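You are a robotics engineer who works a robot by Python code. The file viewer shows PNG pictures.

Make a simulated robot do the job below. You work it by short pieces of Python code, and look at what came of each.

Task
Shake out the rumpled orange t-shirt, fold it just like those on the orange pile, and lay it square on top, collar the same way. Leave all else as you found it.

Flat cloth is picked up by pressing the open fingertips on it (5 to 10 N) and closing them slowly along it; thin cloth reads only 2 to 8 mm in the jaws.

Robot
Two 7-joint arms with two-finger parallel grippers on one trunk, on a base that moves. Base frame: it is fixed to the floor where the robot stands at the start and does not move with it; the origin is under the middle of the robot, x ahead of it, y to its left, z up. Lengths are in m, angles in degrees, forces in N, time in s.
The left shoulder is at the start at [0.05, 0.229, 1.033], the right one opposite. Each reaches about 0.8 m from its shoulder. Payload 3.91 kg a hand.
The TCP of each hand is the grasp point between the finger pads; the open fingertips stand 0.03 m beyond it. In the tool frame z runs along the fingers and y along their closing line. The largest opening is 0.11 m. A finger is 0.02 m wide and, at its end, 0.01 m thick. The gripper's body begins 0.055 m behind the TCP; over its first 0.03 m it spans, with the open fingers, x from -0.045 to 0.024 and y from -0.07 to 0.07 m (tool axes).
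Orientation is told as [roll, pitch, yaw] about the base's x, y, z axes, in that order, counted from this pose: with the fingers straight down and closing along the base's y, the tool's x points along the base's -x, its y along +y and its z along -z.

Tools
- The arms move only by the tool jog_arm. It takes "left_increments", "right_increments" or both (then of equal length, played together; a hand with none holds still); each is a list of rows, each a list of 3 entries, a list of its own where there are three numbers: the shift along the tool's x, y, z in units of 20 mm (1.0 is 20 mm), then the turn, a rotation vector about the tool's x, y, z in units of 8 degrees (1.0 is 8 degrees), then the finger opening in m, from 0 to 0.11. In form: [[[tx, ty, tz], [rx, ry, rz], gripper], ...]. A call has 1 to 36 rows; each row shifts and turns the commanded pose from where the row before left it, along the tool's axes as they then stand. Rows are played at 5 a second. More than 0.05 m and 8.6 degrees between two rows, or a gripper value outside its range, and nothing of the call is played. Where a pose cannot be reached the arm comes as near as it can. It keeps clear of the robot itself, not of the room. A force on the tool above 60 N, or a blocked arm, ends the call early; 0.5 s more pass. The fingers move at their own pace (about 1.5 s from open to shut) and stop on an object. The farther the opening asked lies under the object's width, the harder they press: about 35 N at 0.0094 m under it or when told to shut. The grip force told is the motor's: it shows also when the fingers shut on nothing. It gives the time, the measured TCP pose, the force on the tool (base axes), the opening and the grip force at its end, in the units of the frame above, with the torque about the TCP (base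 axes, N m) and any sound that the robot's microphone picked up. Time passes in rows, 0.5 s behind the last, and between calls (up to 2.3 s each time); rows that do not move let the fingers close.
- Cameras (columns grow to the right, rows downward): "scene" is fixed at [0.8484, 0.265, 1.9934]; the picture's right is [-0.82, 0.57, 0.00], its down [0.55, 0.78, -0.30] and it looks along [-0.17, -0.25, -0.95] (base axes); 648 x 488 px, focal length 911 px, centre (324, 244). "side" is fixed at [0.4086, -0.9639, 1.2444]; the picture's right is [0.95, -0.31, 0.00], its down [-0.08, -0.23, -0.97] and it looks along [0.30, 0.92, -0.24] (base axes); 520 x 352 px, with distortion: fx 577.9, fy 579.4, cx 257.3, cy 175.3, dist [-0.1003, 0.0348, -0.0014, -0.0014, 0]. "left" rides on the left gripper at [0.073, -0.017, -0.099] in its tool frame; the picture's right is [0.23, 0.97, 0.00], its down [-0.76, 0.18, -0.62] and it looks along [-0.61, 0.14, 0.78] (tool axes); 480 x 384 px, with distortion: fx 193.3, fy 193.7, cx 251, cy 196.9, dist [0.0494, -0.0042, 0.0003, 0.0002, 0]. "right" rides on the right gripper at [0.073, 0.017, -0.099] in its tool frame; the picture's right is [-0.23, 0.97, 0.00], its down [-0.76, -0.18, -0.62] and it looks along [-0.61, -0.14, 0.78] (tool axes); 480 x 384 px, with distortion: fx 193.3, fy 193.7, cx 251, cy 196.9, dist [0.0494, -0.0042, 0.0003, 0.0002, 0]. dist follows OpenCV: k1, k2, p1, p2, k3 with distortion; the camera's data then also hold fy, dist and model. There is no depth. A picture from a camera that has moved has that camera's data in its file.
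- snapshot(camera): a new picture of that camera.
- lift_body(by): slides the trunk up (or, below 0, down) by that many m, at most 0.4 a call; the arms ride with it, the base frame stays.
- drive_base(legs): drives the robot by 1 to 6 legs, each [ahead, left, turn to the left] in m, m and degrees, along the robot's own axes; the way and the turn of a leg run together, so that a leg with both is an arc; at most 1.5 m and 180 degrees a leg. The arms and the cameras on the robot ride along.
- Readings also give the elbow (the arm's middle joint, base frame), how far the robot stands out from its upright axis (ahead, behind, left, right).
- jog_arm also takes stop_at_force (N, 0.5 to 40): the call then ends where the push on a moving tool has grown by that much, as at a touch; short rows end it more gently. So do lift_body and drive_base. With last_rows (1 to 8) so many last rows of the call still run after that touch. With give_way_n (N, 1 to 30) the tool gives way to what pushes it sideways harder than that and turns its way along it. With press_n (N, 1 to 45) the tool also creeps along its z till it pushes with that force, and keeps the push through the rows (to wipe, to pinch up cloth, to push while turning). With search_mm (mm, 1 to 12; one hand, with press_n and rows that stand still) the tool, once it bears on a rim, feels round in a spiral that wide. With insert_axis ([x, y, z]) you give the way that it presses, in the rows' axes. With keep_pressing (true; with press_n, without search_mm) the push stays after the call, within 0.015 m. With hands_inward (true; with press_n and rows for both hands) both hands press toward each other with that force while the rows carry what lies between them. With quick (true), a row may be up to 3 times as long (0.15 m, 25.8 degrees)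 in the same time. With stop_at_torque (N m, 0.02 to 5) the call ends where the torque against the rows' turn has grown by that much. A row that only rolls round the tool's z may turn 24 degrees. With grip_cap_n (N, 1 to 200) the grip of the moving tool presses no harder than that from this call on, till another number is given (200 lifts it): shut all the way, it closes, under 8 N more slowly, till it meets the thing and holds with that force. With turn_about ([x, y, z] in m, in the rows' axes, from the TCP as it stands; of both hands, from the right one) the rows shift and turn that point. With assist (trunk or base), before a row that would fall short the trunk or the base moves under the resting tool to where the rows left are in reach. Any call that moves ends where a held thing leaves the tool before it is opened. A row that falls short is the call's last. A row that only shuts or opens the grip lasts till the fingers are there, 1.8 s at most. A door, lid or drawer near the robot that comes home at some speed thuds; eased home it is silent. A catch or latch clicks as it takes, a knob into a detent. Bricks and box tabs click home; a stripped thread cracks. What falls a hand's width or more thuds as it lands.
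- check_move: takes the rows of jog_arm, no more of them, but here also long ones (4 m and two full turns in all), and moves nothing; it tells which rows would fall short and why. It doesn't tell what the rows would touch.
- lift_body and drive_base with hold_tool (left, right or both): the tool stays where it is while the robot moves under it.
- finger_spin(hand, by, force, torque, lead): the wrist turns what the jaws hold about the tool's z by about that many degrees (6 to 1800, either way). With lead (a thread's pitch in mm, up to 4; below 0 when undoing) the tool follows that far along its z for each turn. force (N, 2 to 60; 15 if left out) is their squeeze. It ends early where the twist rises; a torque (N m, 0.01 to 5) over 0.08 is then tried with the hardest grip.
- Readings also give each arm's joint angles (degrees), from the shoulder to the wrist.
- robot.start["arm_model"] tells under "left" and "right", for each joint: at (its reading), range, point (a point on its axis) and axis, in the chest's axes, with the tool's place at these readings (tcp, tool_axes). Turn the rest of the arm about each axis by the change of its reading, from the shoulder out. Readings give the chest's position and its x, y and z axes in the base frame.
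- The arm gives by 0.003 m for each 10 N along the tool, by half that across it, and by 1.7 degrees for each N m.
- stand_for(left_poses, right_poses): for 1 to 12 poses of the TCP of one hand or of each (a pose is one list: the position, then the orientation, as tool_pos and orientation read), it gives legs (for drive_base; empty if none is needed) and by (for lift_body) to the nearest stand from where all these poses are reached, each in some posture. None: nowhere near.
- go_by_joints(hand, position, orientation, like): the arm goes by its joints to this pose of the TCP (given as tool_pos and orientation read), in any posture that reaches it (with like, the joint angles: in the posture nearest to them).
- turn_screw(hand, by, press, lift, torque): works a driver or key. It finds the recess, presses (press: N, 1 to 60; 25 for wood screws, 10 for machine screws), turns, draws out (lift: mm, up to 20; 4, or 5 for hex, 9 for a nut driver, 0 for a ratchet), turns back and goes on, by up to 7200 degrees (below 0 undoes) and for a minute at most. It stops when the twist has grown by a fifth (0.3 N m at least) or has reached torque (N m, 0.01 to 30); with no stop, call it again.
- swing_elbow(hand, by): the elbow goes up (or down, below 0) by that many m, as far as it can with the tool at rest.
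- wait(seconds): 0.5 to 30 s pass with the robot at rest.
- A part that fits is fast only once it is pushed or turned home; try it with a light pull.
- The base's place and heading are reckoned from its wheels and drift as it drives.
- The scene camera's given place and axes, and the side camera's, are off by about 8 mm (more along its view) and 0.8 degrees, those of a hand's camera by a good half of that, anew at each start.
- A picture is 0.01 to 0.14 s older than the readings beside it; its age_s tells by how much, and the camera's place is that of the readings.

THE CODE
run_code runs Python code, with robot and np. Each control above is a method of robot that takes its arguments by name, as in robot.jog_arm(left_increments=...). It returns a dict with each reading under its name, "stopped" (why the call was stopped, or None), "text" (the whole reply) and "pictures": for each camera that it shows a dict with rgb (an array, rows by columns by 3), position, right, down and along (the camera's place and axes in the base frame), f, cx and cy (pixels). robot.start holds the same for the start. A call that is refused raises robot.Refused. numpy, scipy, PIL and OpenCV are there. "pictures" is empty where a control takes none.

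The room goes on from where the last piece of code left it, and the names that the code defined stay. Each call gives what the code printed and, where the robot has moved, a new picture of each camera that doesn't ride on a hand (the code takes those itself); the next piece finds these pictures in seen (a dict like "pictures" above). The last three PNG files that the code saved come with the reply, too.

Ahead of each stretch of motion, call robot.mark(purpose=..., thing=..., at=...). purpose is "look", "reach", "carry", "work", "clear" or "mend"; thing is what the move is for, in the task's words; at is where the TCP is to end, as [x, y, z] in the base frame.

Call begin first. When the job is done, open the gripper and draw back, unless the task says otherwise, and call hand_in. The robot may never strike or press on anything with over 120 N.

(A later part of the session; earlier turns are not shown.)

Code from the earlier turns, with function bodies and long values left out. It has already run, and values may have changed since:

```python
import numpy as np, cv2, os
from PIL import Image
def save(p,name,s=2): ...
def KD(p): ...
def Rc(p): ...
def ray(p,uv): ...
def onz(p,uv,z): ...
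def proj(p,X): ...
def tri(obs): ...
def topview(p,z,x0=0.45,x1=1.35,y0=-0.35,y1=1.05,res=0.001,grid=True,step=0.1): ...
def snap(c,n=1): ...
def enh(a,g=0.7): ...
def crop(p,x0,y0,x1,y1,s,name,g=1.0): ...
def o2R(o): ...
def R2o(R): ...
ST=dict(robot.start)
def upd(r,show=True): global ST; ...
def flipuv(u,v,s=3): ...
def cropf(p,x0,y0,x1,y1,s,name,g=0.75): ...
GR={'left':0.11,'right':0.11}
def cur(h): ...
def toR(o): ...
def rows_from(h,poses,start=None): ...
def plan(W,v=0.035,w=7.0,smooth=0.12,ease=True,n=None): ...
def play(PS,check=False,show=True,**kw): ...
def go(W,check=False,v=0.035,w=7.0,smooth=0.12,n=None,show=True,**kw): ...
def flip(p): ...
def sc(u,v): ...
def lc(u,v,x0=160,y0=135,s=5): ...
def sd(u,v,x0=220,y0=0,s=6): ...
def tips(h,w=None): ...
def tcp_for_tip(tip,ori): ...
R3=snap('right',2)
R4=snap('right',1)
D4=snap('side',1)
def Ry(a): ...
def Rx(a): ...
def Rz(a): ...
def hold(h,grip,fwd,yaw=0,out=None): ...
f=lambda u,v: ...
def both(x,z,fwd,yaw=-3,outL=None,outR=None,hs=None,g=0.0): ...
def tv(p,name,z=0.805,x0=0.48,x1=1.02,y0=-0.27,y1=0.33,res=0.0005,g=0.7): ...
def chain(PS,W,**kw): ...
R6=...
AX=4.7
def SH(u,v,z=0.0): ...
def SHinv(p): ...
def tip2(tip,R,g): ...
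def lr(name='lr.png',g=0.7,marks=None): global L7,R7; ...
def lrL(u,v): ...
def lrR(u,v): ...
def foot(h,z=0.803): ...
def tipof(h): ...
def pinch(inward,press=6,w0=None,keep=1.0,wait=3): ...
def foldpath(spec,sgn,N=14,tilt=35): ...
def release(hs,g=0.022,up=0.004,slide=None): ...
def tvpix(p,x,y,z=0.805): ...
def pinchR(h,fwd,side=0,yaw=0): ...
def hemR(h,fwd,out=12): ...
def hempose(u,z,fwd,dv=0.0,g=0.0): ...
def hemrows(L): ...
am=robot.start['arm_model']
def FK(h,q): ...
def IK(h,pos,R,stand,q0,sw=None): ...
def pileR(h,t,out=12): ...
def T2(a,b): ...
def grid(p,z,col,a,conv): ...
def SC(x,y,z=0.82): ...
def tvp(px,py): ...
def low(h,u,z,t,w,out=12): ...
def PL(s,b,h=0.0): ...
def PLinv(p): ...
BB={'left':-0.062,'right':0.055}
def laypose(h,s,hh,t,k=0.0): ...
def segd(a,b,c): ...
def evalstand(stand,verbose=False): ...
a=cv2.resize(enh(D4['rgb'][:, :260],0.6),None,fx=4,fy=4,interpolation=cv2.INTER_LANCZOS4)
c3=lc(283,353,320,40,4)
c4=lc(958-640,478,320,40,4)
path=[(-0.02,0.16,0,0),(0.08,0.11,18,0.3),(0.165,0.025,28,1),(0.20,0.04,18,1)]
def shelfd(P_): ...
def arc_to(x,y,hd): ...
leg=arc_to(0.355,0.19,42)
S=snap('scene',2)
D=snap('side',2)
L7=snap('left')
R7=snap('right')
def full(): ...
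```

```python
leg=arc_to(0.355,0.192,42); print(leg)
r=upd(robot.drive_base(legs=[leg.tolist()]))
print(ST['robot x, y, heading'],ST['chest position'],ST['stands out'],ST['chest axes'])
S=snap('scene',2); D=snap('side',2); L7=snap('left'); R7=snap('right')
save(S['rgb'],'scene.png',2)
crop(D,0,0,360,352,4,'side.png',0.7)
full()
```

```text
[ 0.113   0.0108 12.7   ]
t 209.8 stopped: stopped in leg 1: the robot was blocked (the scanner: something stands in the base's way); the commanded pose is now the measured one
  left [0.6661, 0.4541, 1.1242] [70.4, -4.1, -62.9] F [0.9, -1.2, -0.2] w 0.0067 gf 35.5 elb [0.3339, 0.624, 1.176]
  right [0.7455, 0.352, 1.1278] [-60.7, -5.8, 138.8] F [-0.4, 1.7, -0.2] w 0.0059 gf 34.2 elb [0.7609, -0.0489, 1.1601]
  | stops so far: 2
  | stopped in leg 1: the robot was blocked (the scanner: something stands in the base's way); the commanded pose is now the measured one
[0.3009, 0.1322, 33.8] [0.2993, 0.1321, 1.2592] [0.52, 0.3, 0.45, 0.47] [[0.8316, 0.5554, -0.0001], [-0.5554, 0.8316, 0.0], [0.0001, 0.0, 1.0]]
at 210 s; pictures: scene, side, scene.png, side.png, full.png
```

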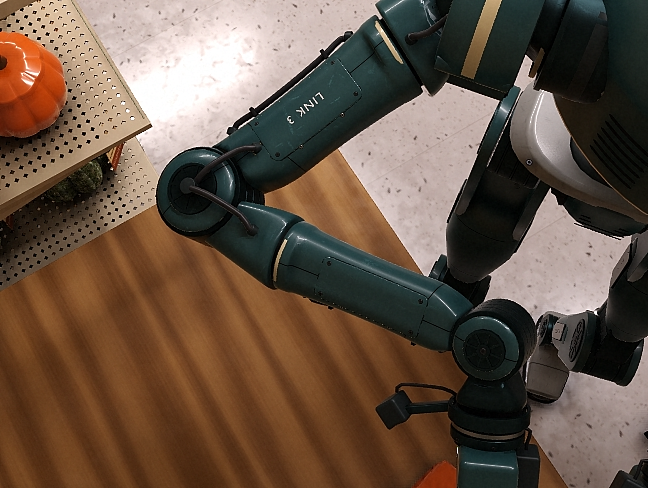

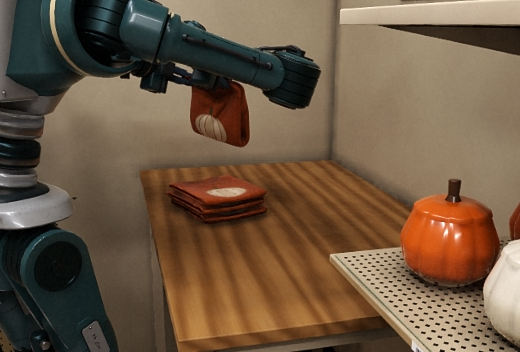

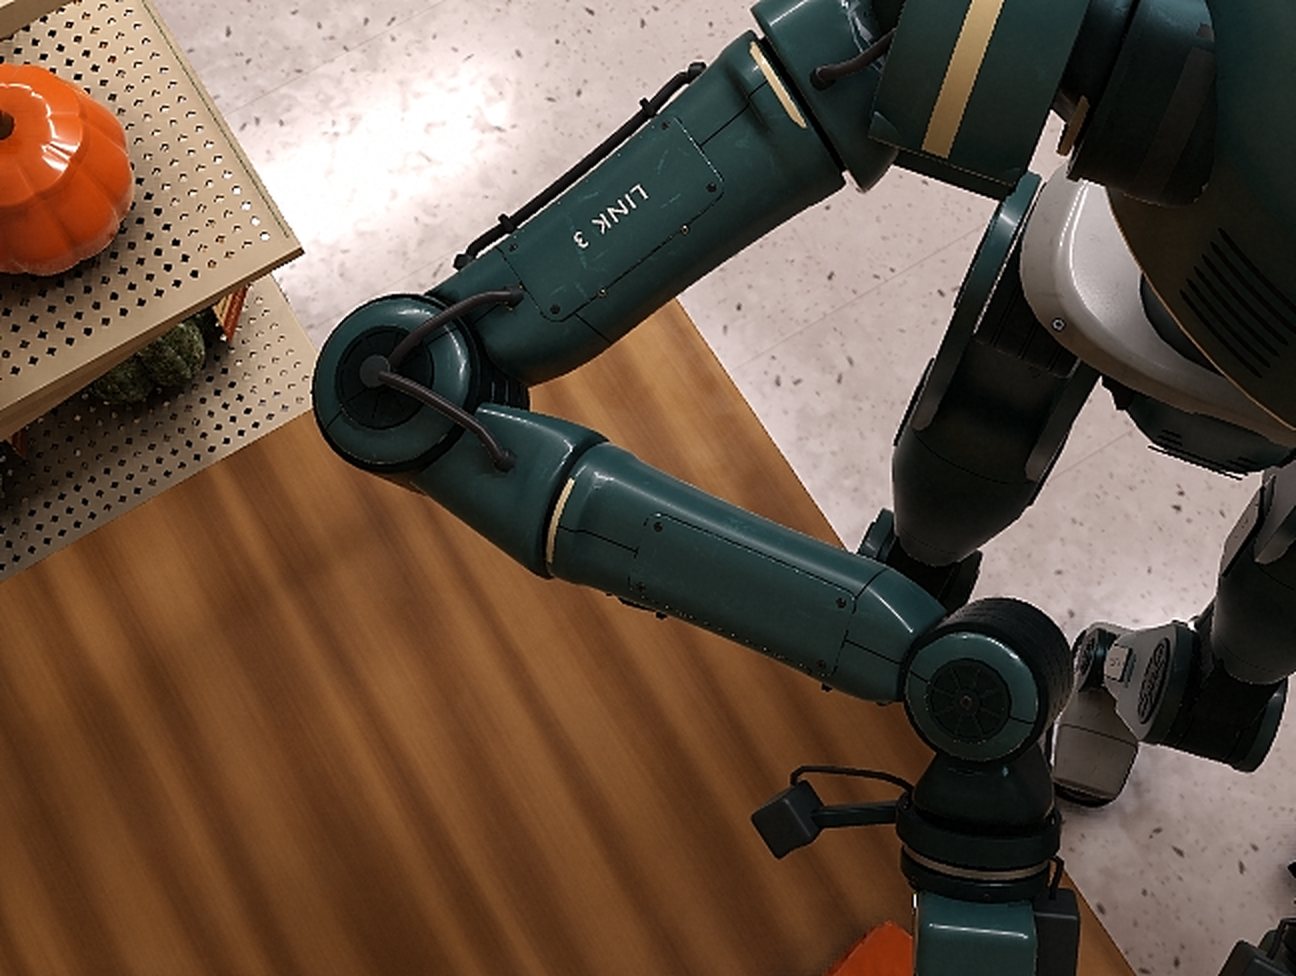

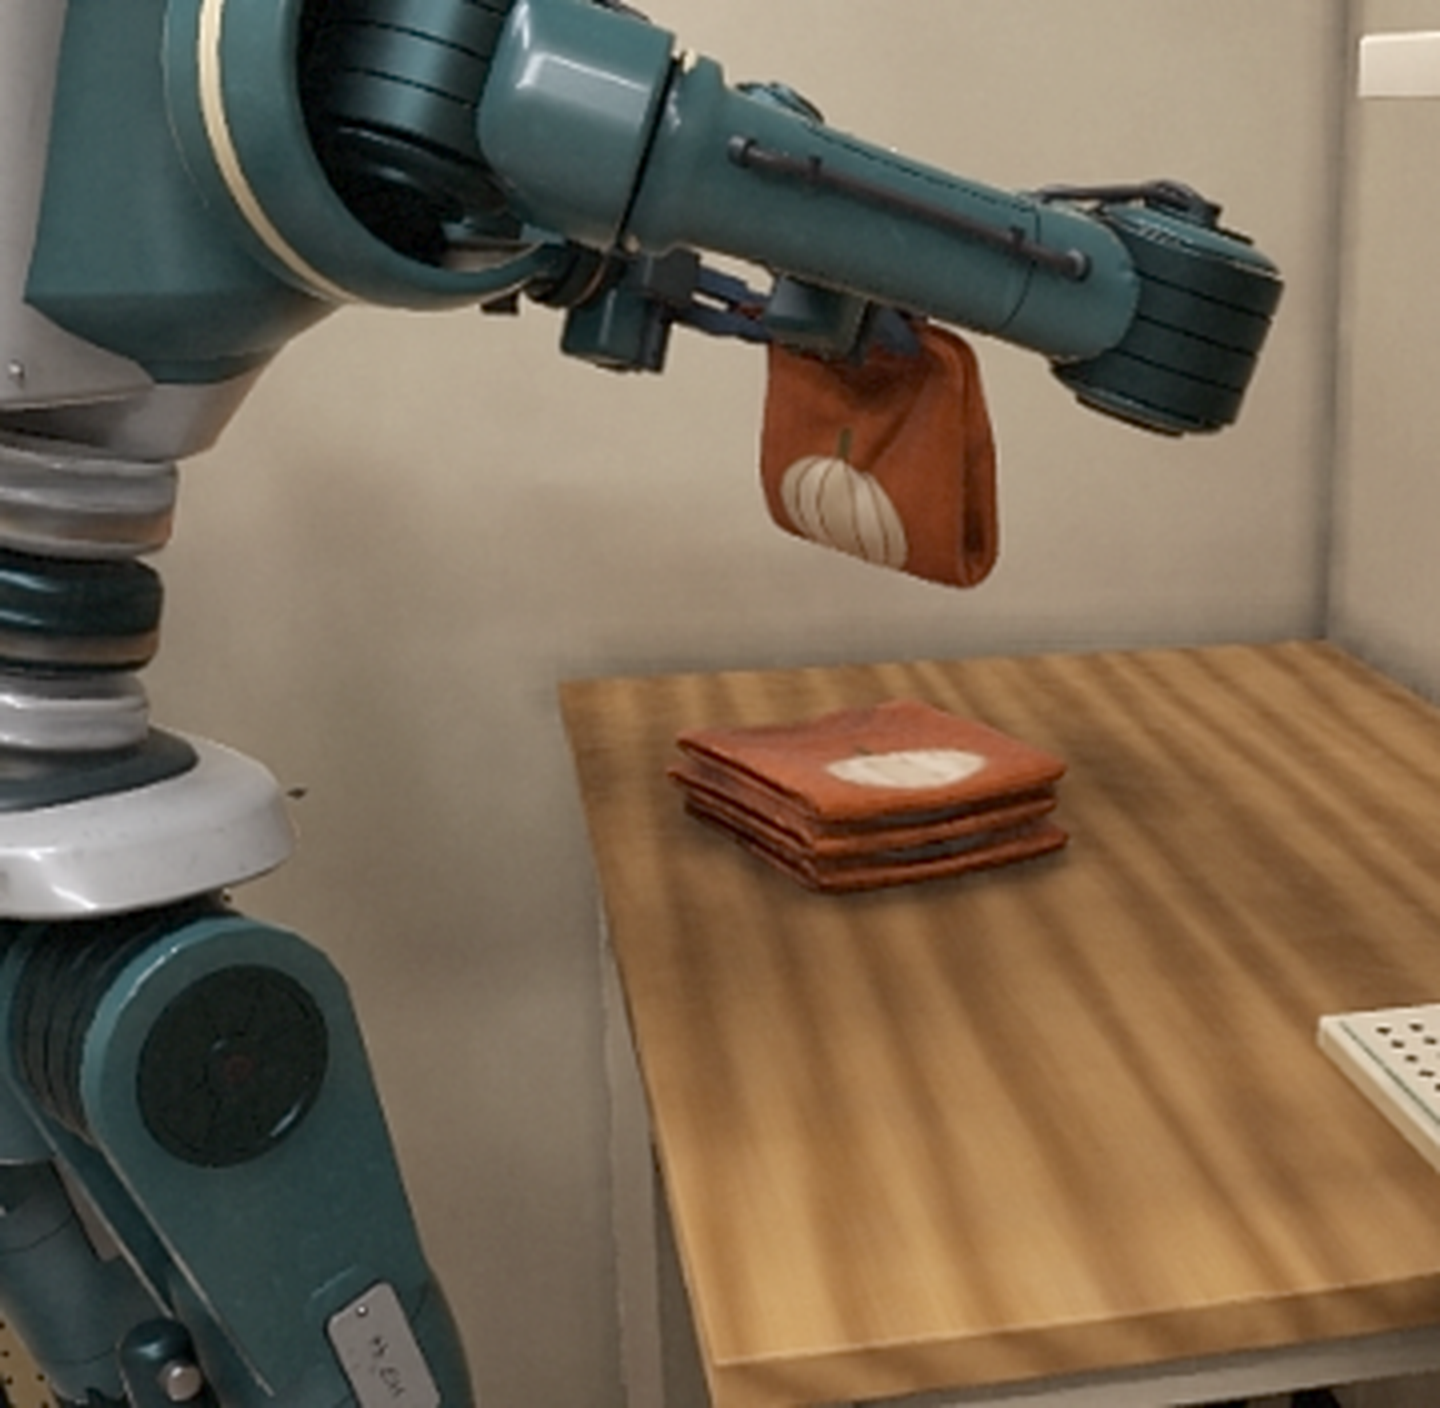

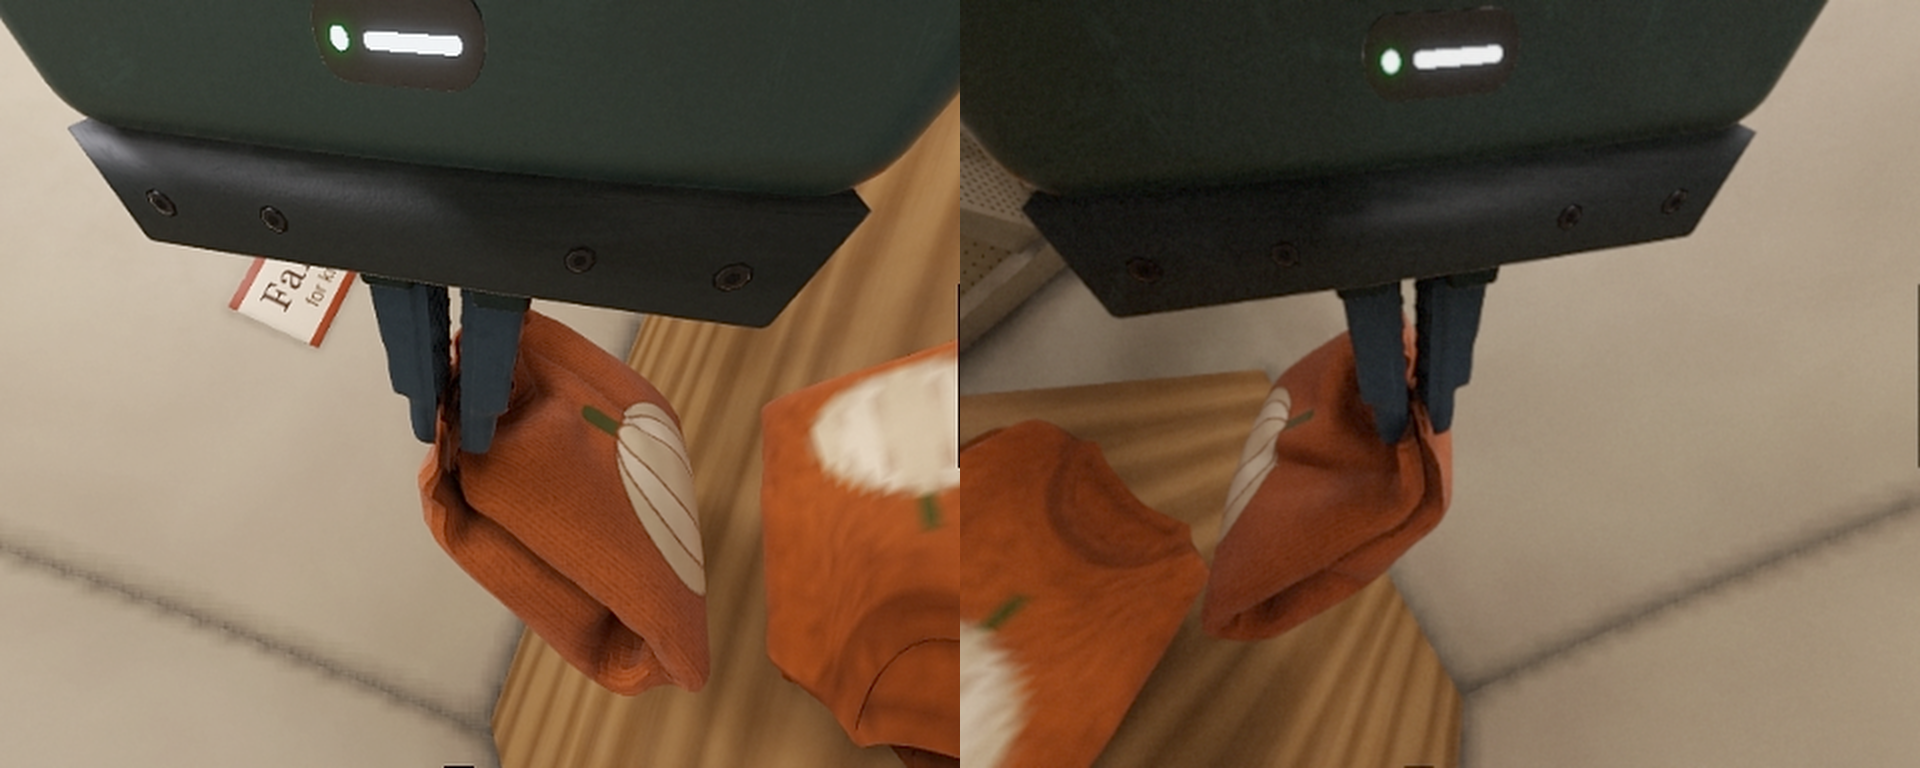

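```python
def ext(hd): return 0.06*np.cos(np.radians(hd))+0.17*np.sin(np.radians(hd))
def tmax(stand,outR,s=0.16):
    q0=[73,-8,-98,35,-101,101,73]; rg=np.array(am['right']['range']); ok=None
    for t in range(-6,34,3):
        p,R,g=tip2(PL(s+0.012,BB['right'],0.025),pileR('right',t,outR),0)
        q,er,P_,sw=IK('right',p,R,stand,q0,80); q0=q
        if er<0.5 and q[3]>20 and q[1]>-21: ok=(t,q.round(0))
        else: break
    return ok
def lclear(stand,t,outL,sw):
    p,R,g=tip2(PL(0.165,BB['left'],0.03),pileR('left',t,outL),0)
    q,er,P_,sw=IK('left',p,R,stand,[52,30,-80,104,67,-58,44],sw); return round(shelfd(P_),3)
for hd in(28,34,40,46):
    for by in(0.132,0.16,0.18,0.20,0.22):
        bx=0.301+0.054*(by-0.132)+ext(33.8)-ext(hd)-0.003
        st=(bx,by,hd,1.259)
        a=tmax(st,0); b=tmax(st,-6)
        print(hd,round(bx,3),by,'t',a and a[0],b and b[0],'left clear',lclear(st,25,16,70),lclear(st,25,16,45),lclear(st,25,22,70))
```

```text
28 0.31 0.132 t None -3 left clear 0.09 0.09 0.08
28 0.311 0.16 t 0 6 left clear 0.091 0.089 0.084
28 0.312 0.18 t 6 12 left clear 0.091 0.088 0.086
28 0.313 0.2 t 12 18 left clear 0.091 0.088 0.087
28 0.314 0.22 t 18 24 left clear 0.089 0.086 0.086
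34 0.298 0.132 t -3 3 left clear 0.076 0.082 0.066
34 0.299 0.16 t 6 12 left clear 0.074 0.077 0.066
34 0.3 0.18 t 12 18 left clear 0.072 0.073 0.065
34 0.301 0.2 t 18 24 left clear 0.068 0.069 0.064
34 0.302 0.22 t 24 30 left clear 0.064 0.065 0.061
40 0.287 0.132 t 6 9 left clear 0.066 0.078 0.056
40 0.289 0.16 t 12 18 left clear 0.061 0.069 0.052
40 0.29 0.18 t 18 24 left clear 0.056 0.063 0.05
40 0.291 0.2 t 24 30 left clear 0.052 0.057 0.047
40 0.292 0.22 t 30 33 left clear 0.047 0.05 0.042
46 0.278 0.132 t 12 18 left clear 0.063 0.078 0.05
46 0.28 0.16 t 21 24 left clear 0.054 0.066 0.044
46 0.281 0.18 t 27 30 left clear 0.048 0.058 0.039
46 0.282 0.2 t 33 33 left clear 0.042 0.05 0.036
46 0.283 0.22 t 33 33 left clear 0.036 0.043 0.03
at 210 s; pictures: none, as the robot has not moved
```

```python
for hd in(22,25,28,31):
    for by in(0.21,0.225,0.24,0.255):
        bx=0.301+0.054*(by-0.132)+ext(33.8)-ext(hd)-0.008
        st=(bx,by,hd,1.259)
        a=tmax(st,0); b=tmax(st,-5)
        print(hd,round(bx,3),by,'t',a,b and b[0],'left clear',lclear(st,25,16,70),lclear(st,35,20,70))
# pile as now seen from the two hand cameras
ims=[]
for p in(L7,R7):
    a=enh(topview(p,0.861,0.58,0.90,0.23,0.56,0.0004,step=0.05),0.7).copy()
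    for X in[(0.682,0.279),(0.845,0.322),(0.628,0.455),(0.793,0.499),(0.655,0.485),(0.747,0.51)]:
        cv2.circle(a,(int((0.56-X[1])/0.0004),int((0.9-X[0])/0.0004)),4,(0,255,0),-1)
    ims.append(a)
Image.fromarray(np.hstack(ims)).save('pile.png')
```

```text
22 0.322 0.21 t (6, array([  72.,  -17.,  -91.,   35., -107.,   84.,   61.])) 9 left clear 0.114 0.103
22 0.323 0.225 t (12, array([  71.,  -19.,  -91.,   32., -110.,   88.,   60.])) 15 left clear 0.113 0.105
22 0.324 0.24 t (15, array([  71.,  -18.,  -91.,   36., -112.,   91.,   62.])) 18 left clear 0.111 0.106
22 0.325 0.255 t (21, array([  70.,  -20.,  -92.,   33., -114.,   95.,   62.])) 24 left clear 0.108 0.106
25 0.315 0.21 t (12, array([  72.,  -20.,  -90.,   27., -110.,   88.,   58.])) 15 left clear 0.099 0.09
25 0.316 0.225 t (15, array([  71.,  -17.,  -91.,   32., -111.,   91.,   61.])) 18 left clear 0.098 0.091
25 0.317 0.24 t (21, array([  70.,  -20.,  -91.,   28., -114.,   95.,   60.])) 24 left clear 0.095 0.09
25 0.318 0.255 t (24, array([  70.,  -18.,  -92.,   32., -116.,   98.,   62.])) 27 left clear 0.092 0.089
28 0.309 0.21 t (15, array([  72.,  -18.,  -90.,   27., -111.,   90.,   59.])) 18 left clear 0.086 0.077
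28 0.31 0.225 t (21, array([  71.,  -21.,  -90.,   22., -114.,   94.,   58.])) 24 left clear 0.084 0.076
28 0.31 0.24 t (24, array([  70.,  -18.,  -91.,   27., -116.,   97.,   60.])) 27 left clear 0.081 0.075
28 0.311 0.255 t (27, array([  70.,  -16.,  -91.,   32., -117.,  100.,   62.])) 33 left clear 0.077 0.073
31 0.303 0.21 t (18, array([  71.,  -15.,  -89.,   27., -113.,   92.,   60.])) 24 left clear 0.074 0.065
31 0.303 0.225 t (24, array([  71.,  -18.,  -90.,   21., -116.,   96.,   58.])) 27 left clear 0.071 0.063
31 0.304 0.24 t (27, array([  70.,  -16.,  -90.,   27., -117.,   99.,   61.])) 30 left clear 0.067 0.061
31 0.305 0.255 t (33, array([  69.,  -19.,  -91.,   21., -121.,  102.,   59.])) 33 left clear 0.062 0.059
at 210 s; pictures: pile.png
```

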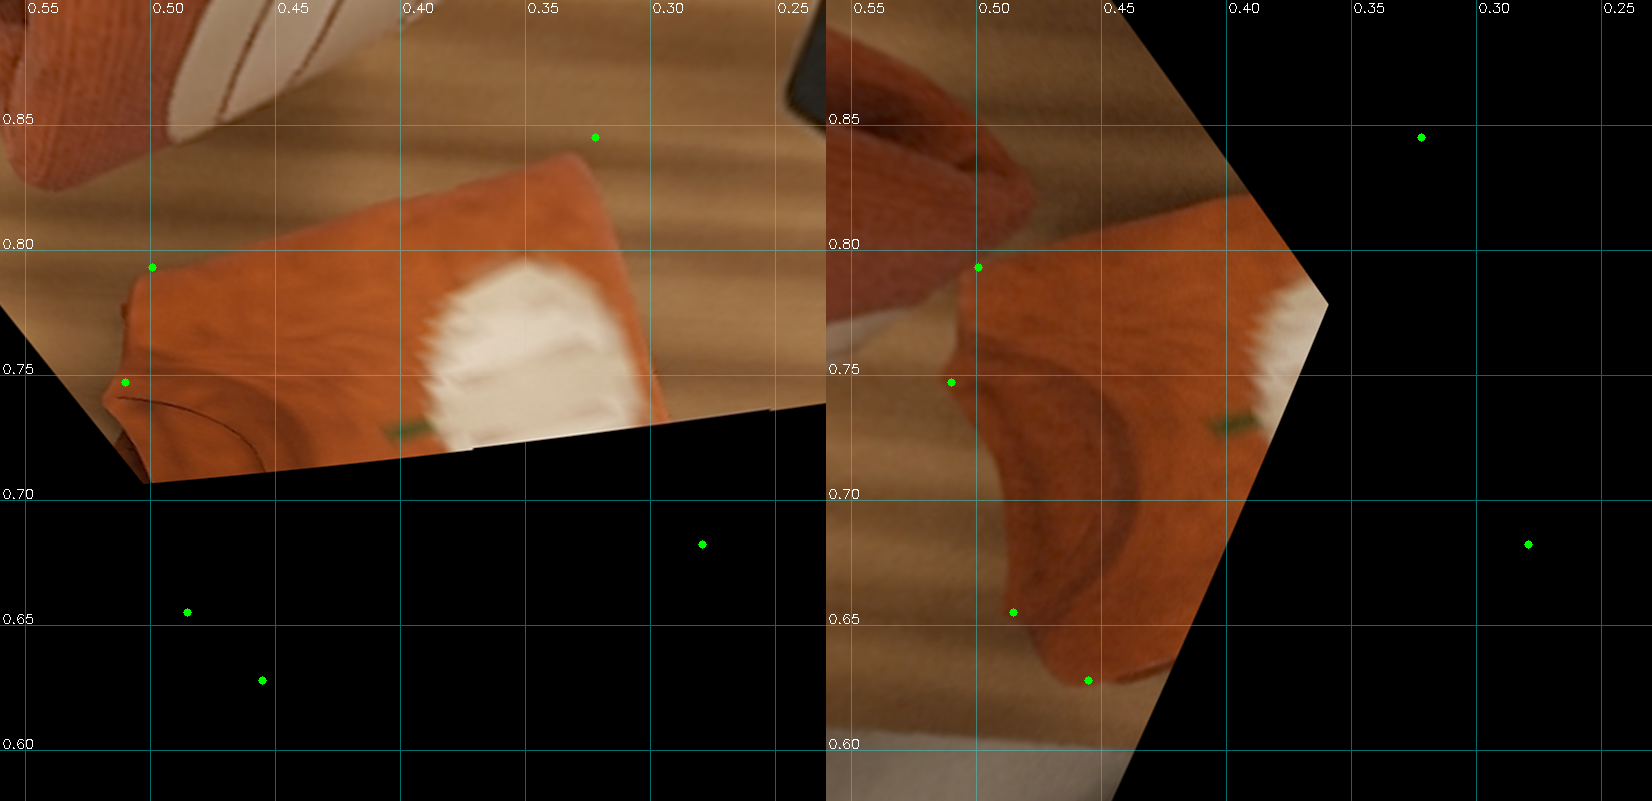

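```python
leg=arc_to(0.310,0.226,27); print(leg)
r=upd(robot.drive_base(legs=[leg.tolist()]))
print(ST['robot x, y, heading'],ST['chest position'],ST['stands out'],ST['chest axes'])
S=snap('scene',2); D=snap('side',2); L7=snap('left'); R7=snap('right')
crop(D,0,0,360,352,4,'side.png',0.7)
full()
def pilev(ps,z=0.861,name='pile.png',pts=None):
    ims=[]
    for p in ps:
        a=enh(topview(p,z,0.58,0.90,0.23,0.56,0.0004,step=0.05),0.7).copy()
        for X in pts if pts is not None else [(0.682,0.279),(0.845,0.322),(0.628,0.455),(0.793,0.499),(0.655,0.485),(0.747,0.51)]:
            cv2.circle(a,(int((0.56-X[1])/0.0004),int((0.9-X[0])/0.0004)),4,(0,255,0),-1)
        ims.append(a)
    Image.fromarray(np.hstack(ims)).save(name)
pilev((L7,R7))
```

```text
[ 0.0553  0.0763 -6.8   ]
t 213.9 stopped: stopped in leg 1: the robot was blocked (the scanner: something stands in the base's way); the commanded pose is now the measured one
  left [0.6952, 0.4857, 1.124] [70.4, -4.1, -67.4] F [0.7, -1.3, -0.2] w 0.0067 gf 35.3 elb [0.3782, 0.681, 1.1761]
  right [0.766, 0.3775, 1.128] [-60.7, -5.8, 134.2] F [-0.1, 1.8, -0.3] w 0.0059 gf 34.9 elb [0.75, -0.0229, 1.16]
  | stops so far: 3
  | stopped in leg 1: the robot was blocked (the scanner: something stands in the base's way); the commanded pose is now the measured one
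[0.3035, 0.1926, 29.2] [0.3034, 0.1941, 1.2591] [0.52, 0.3, 0.45, 0.47] [[0.8733, 0.4871, -0.0001], [-0.4871, 0.8733, 0.0], [0.0001, 0.0, 1.0]]
at 214 s; pictures: scene, side, side.png, full.png, pile.png
```

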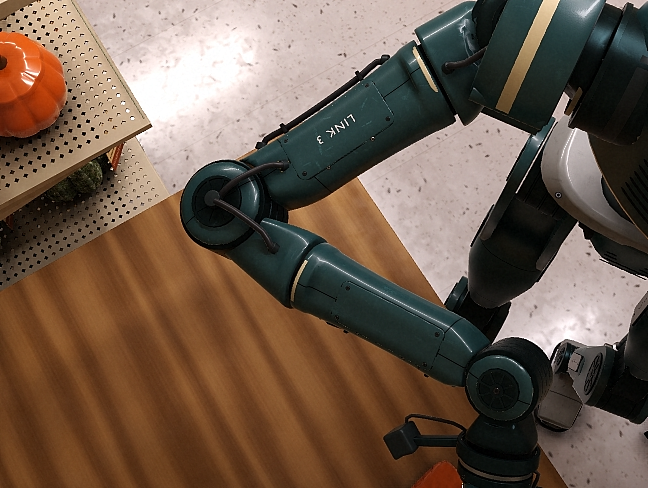

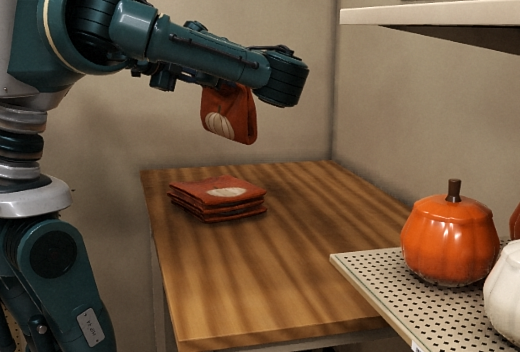

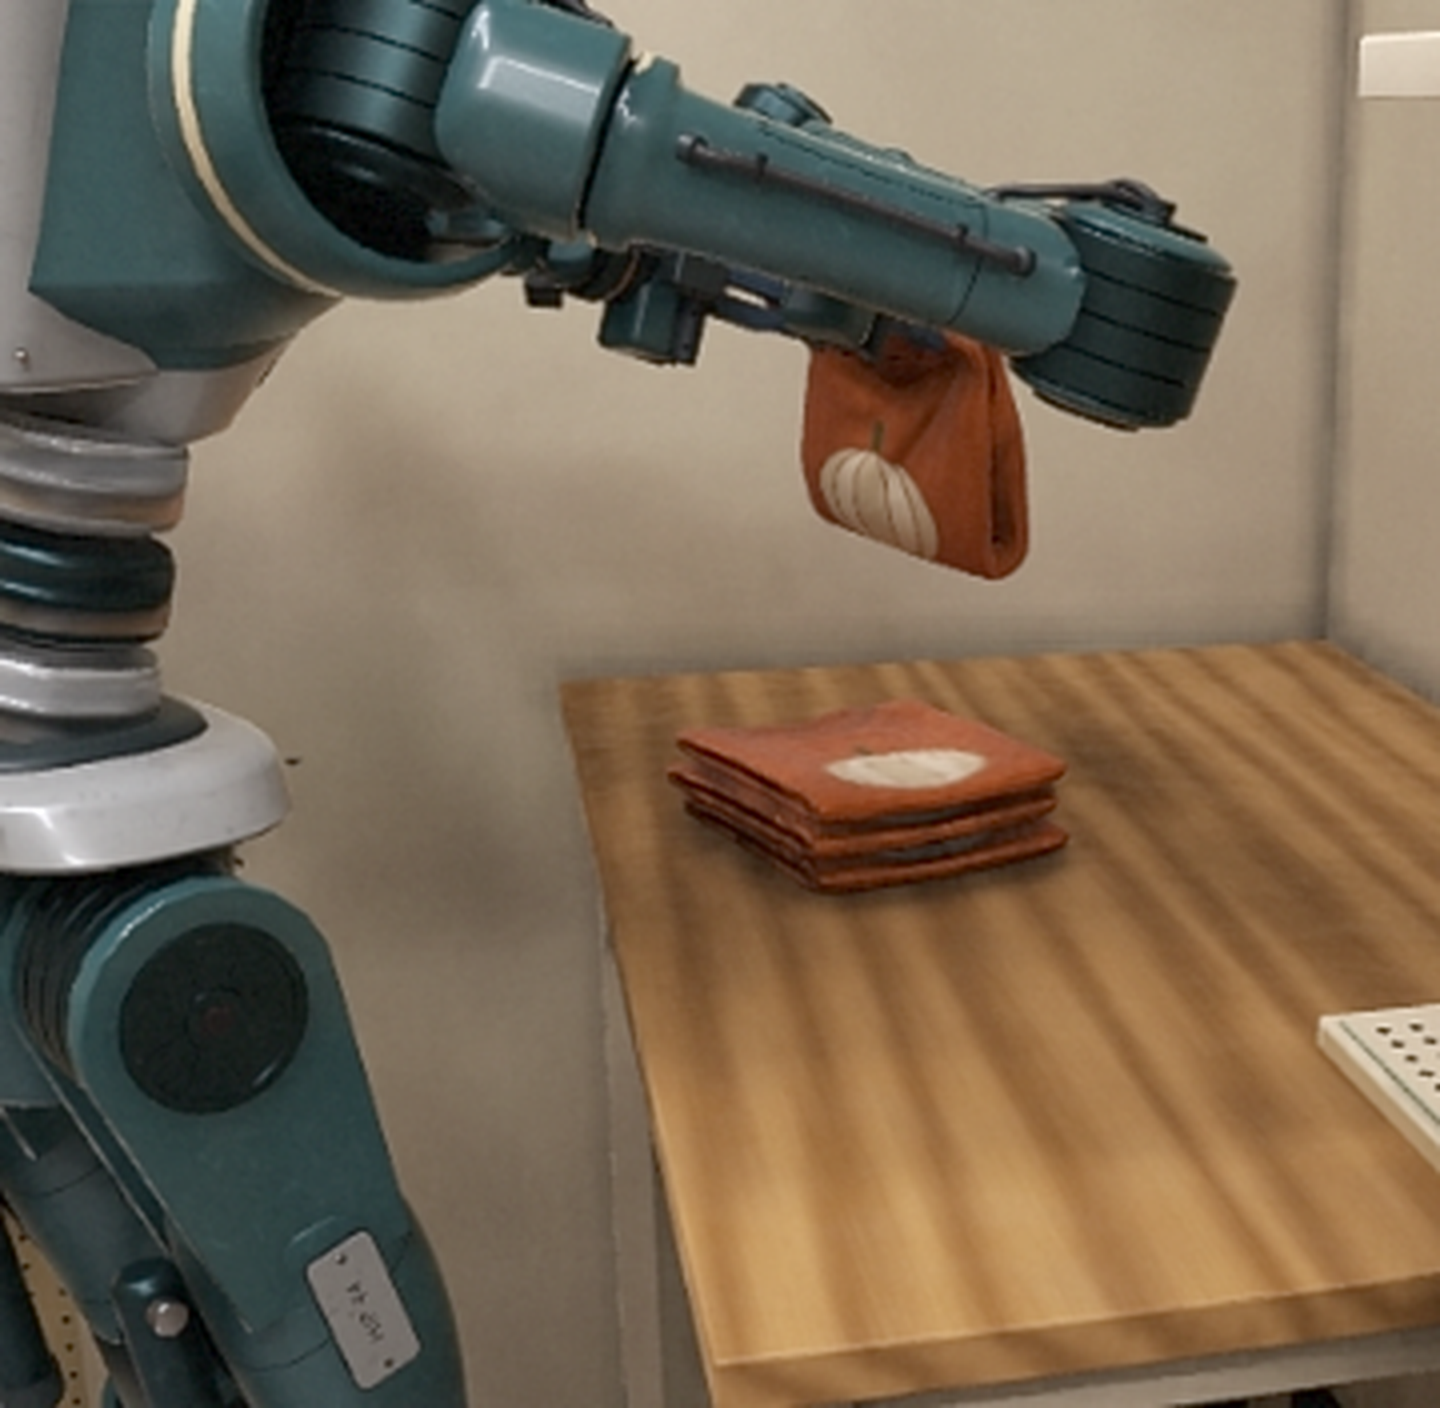

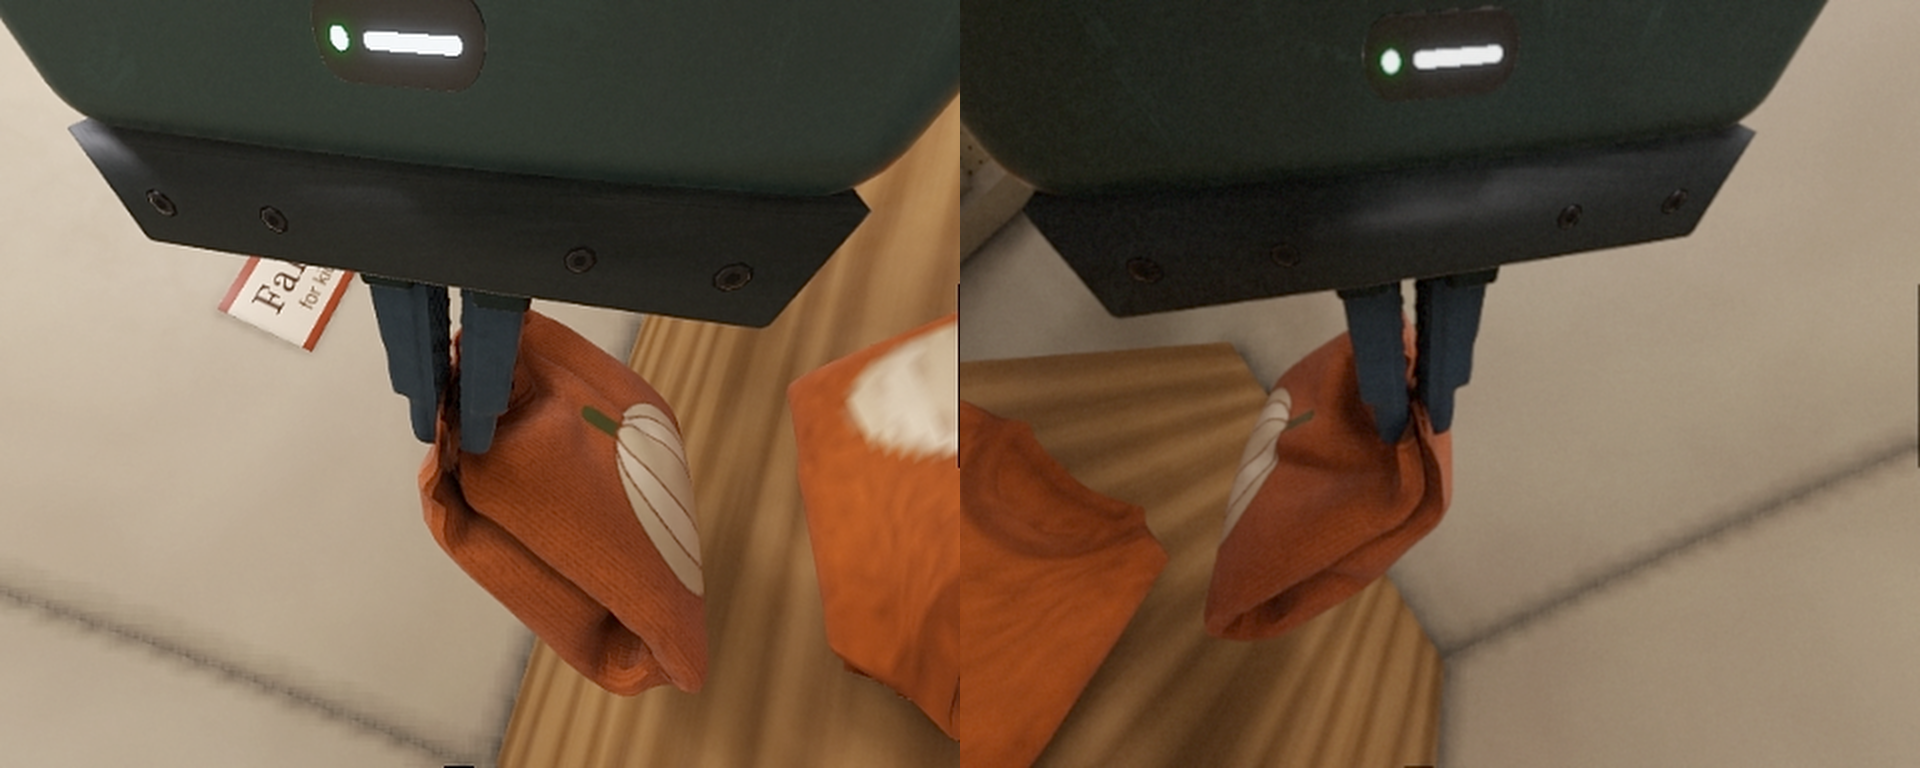

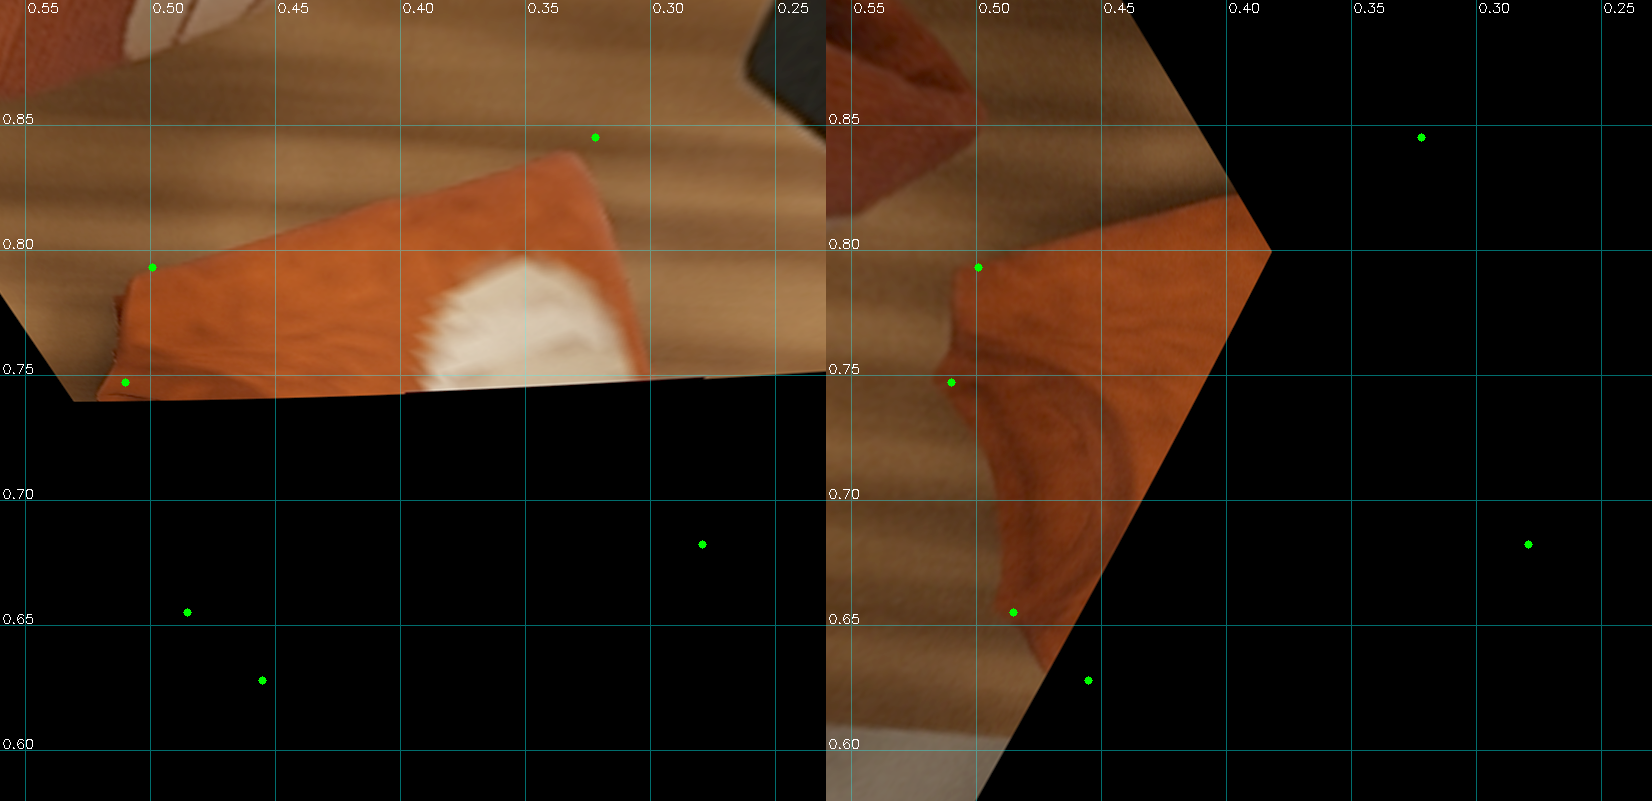

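```python
PA=105.6; PF=np.array([0.758,0.303,0.858])
for h in('left','right'): print(h,tipof(h).round(4))
def framepose(c,psi,t,out,dz):
    o={}
    for h,sg in(('left',1),('right',-1)):
        tip=np.array(c)+Rz(psi)@np.array([0,sg*0.0585,0])+np.array([0,0,-sg*dz/2])
        o[h]=tip2(tip,Rz(psi-AX)@hemR(h,t[h],out[h]),0.0)
    return o
c0=(tipof('left')+tipof('right'))/2; c1=PL(0.0,-0.003,0.215)
Wl=[]
for k in(0.2,0.4,0.6,0.8,1.0):
    kt=1-(1-k)**1.3
    Wl.append(framepose(c0+(c1-c0)*k,33.3+(PA-33.3)*k,{'left':70-80*kt,'right':60-68*kt},{'left':12+4*k,'right':12-6*k},0.012*k))
PS=plan({h:[w[h] for w in Wl] for h in('left','right')},v=0.03,w=6.5)
r=play(PS,check=True)
OUT={'left':17,'right':-3}
def lay(sl,hl,tl,sr,hr,tr,ol=17,orr=0,db=0.0):
    return {'left':tip2(PL(sl,BB['left']+db,hl),pileR('left',tl,ol),GR['left']),'right':tip2(PL(sr,BB['right']+db,hr),pileR('right',tr,orr),GR['right'])}
Wl2=[lay(0.0,0.165,12,0.003,0.177,10,16,5),lay(0.08,0.11,28,0.085,0.118,18,17,2),lay(0.16,0.03,40,0.168,0.03,14,18,-4)]
P2=chain(PS,{h:[w[h] for w in Wl2] for h in PS},v=0.05,w=8)
P3={h:[PS[h][i] for i in range(2,len(PS[h]),3)]+[PS[h][-1]]+P2[h][len(PS[h]):] for h in PS}
r=play(P3,check=True)
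stand=(0.3034-0.0044,0.1941-0.0024,29.15,1.2591)
for h in PS:
    q=ST[h+'_joint angles']
    for p,R,g in P3[h][::2]:
        q,er,P_,sw=IK(h,p,R,stand,q,72); print(h,q.round(0),round(er,1),P_[3].round(2),P_[5].round(2),round(shelfd(P_),3))
```

```text
left [0.7216 0.4959 1.114 ]
right [0.7837 0.3968 1.1134]
18 rows; every row is in reach
14 rows; every row is in reach
left [  69.   25.  -78.  125.   16. -101.   -0.] 0.0 [0.42 0.65 1.16] [0.55 0.39 1.22] 0.105
left [  78.   10.  -74.  109.   51. -111.   30.] 0.0 [0.48 0.6  1.2 ] [0.61 0.34 1.28] 0.117
left [ 79.   6. -74. 102.  68. -99.  66.] 0.0 [0.5  0.58 1.2 ] [0.64 0.32 1.29] 0.119
left [ 78.   3. -76. 103.  66. -94.  82.] 0.0 [0.5  0.57 1.2 ] [0.63 0.31 1.28] 0.12
left [ 72.  10. -80. 106.  61. -84.  81.] 0.0 [0.48 0.59 1.17] [0.62 0.33 1.22] 0.117
left [ 61.  32. -79. 113.  61. -62.  70.] 0.0 [0.37 0.66 1.13] [0.59 0.45 1.15] 0.095
left [ 46.  42. -72. 107.  70. -47.  47.] 0.0 [0.3  0.68 1.1 ] [0.56 0.53 1.07] 0.07
right [  68.   42.  -67.  122. -137.   71.  148.] 0.0 [ 0.75 -0.04  1.17] [0.7  0.24 1.25] 0.578
right [ 77.  39. -66.  99. -97.  83. 108.] 0.0 [ 0.76 -0.02  1.21] [0.8  0.27 1.3 ] 0.578
right [ 82.  26. -69.  79. -94. 108.  78.] 0.0 [0.77 0.05 1.23] [0.84 0.34 1.3 ] 0.578
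right [ 82.  23. -71.  78. -98. 114.  67.] 0.0 [0.76 0.07 1.23] [0.83 0.35 1.3 ] 0.578
right [  77.   19.  -72.   76. -106.  112.   67.] 0.0 [0.75 0.09 1.2 ] [0.81 0.38 1.24] 0.578
right [  74.    1.  -77.   56. -116.  108.   66.] 0.0 [0.71 0.18 1.18] [0.77 0.47 1.18] 0.576
right [  71.  -12.  -81.   36. -121.   94.   62.] 0.0 [0.66 0.23 1.16] [0.74 0.52 1.11] 0.548
at 214 s; pictures: scene, side
```

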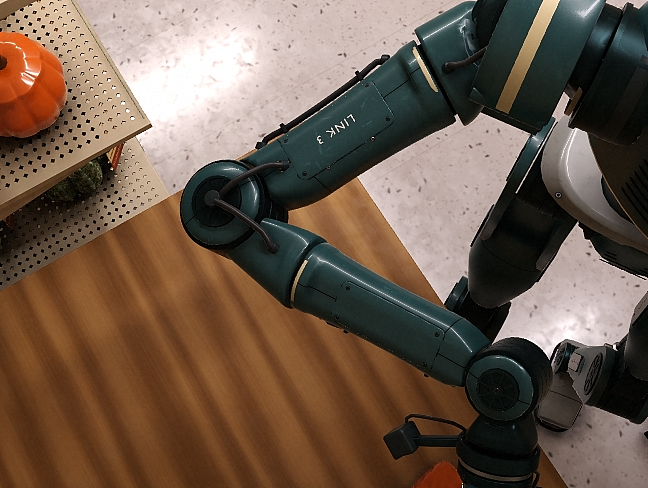

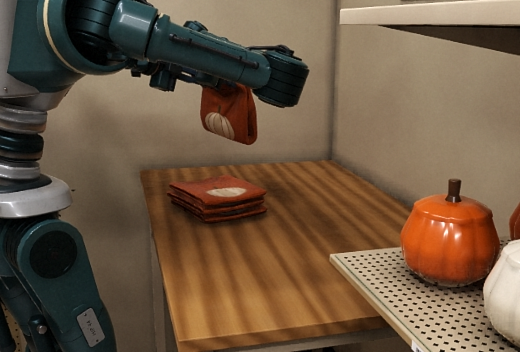

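```python
robot.mark(purpose='carry',thing='folded orange t-shirt, over the orange pile',at=[0.755,0.305,1.10])
play(PS)
print(ST['left_joint angles'],ST['right_joint angles'])
for h in('left','right'): print(h,PLinv(tipof(h)).round(4))
S=snap('scene',2); D=snap('side',3); L7=snap('left'); R7=snap('right')
crop(D,130,70,330,240,7,'side.png',0.7)
full()
pilev((L7,R7),pts=[PL(0,-0.085),PL(0,0.085),PL(0.19,-0.085),PL(0.19,0.085),PL(0.21,-0.047),PL(0.21,0.047)])
```

```text
t 218.0 stopped: None
  left [0.6892, 0.2884, 1.0963] [-10.5, -15.7, 18.4] F [0.9, -0.4, -0.1] w 0.0059 gf 35.4 elb [0.502, 0.5612, 1.1849]
  right [0.8135, 0.3229, 1.1084] [8.1, -5.8, -165.4] F [-0.1, -0.4, -0.3] w 0.0059 gf 35.3 elb [0.7661, 0.0599, 1.2771]
  | left joints allow a turn about the tool's z of: [260.0, -100.0]
  | right joints allow a turn about the tool's z of: [100.0, -240.0]
  | stops so far: 3
[75.8, 2.7, -73.4, 103.0, 64.4, -96.1, 81.1] [94.0, 25.1, -89.0, 78.3, -84.7, 103.1, 67.8]
left [-0.0006 -0.062   0.2099]
right [0.0001 0.0557 0.2209]
at 218 s; pictures: scene, side, side.png, full.png, pile.png
```

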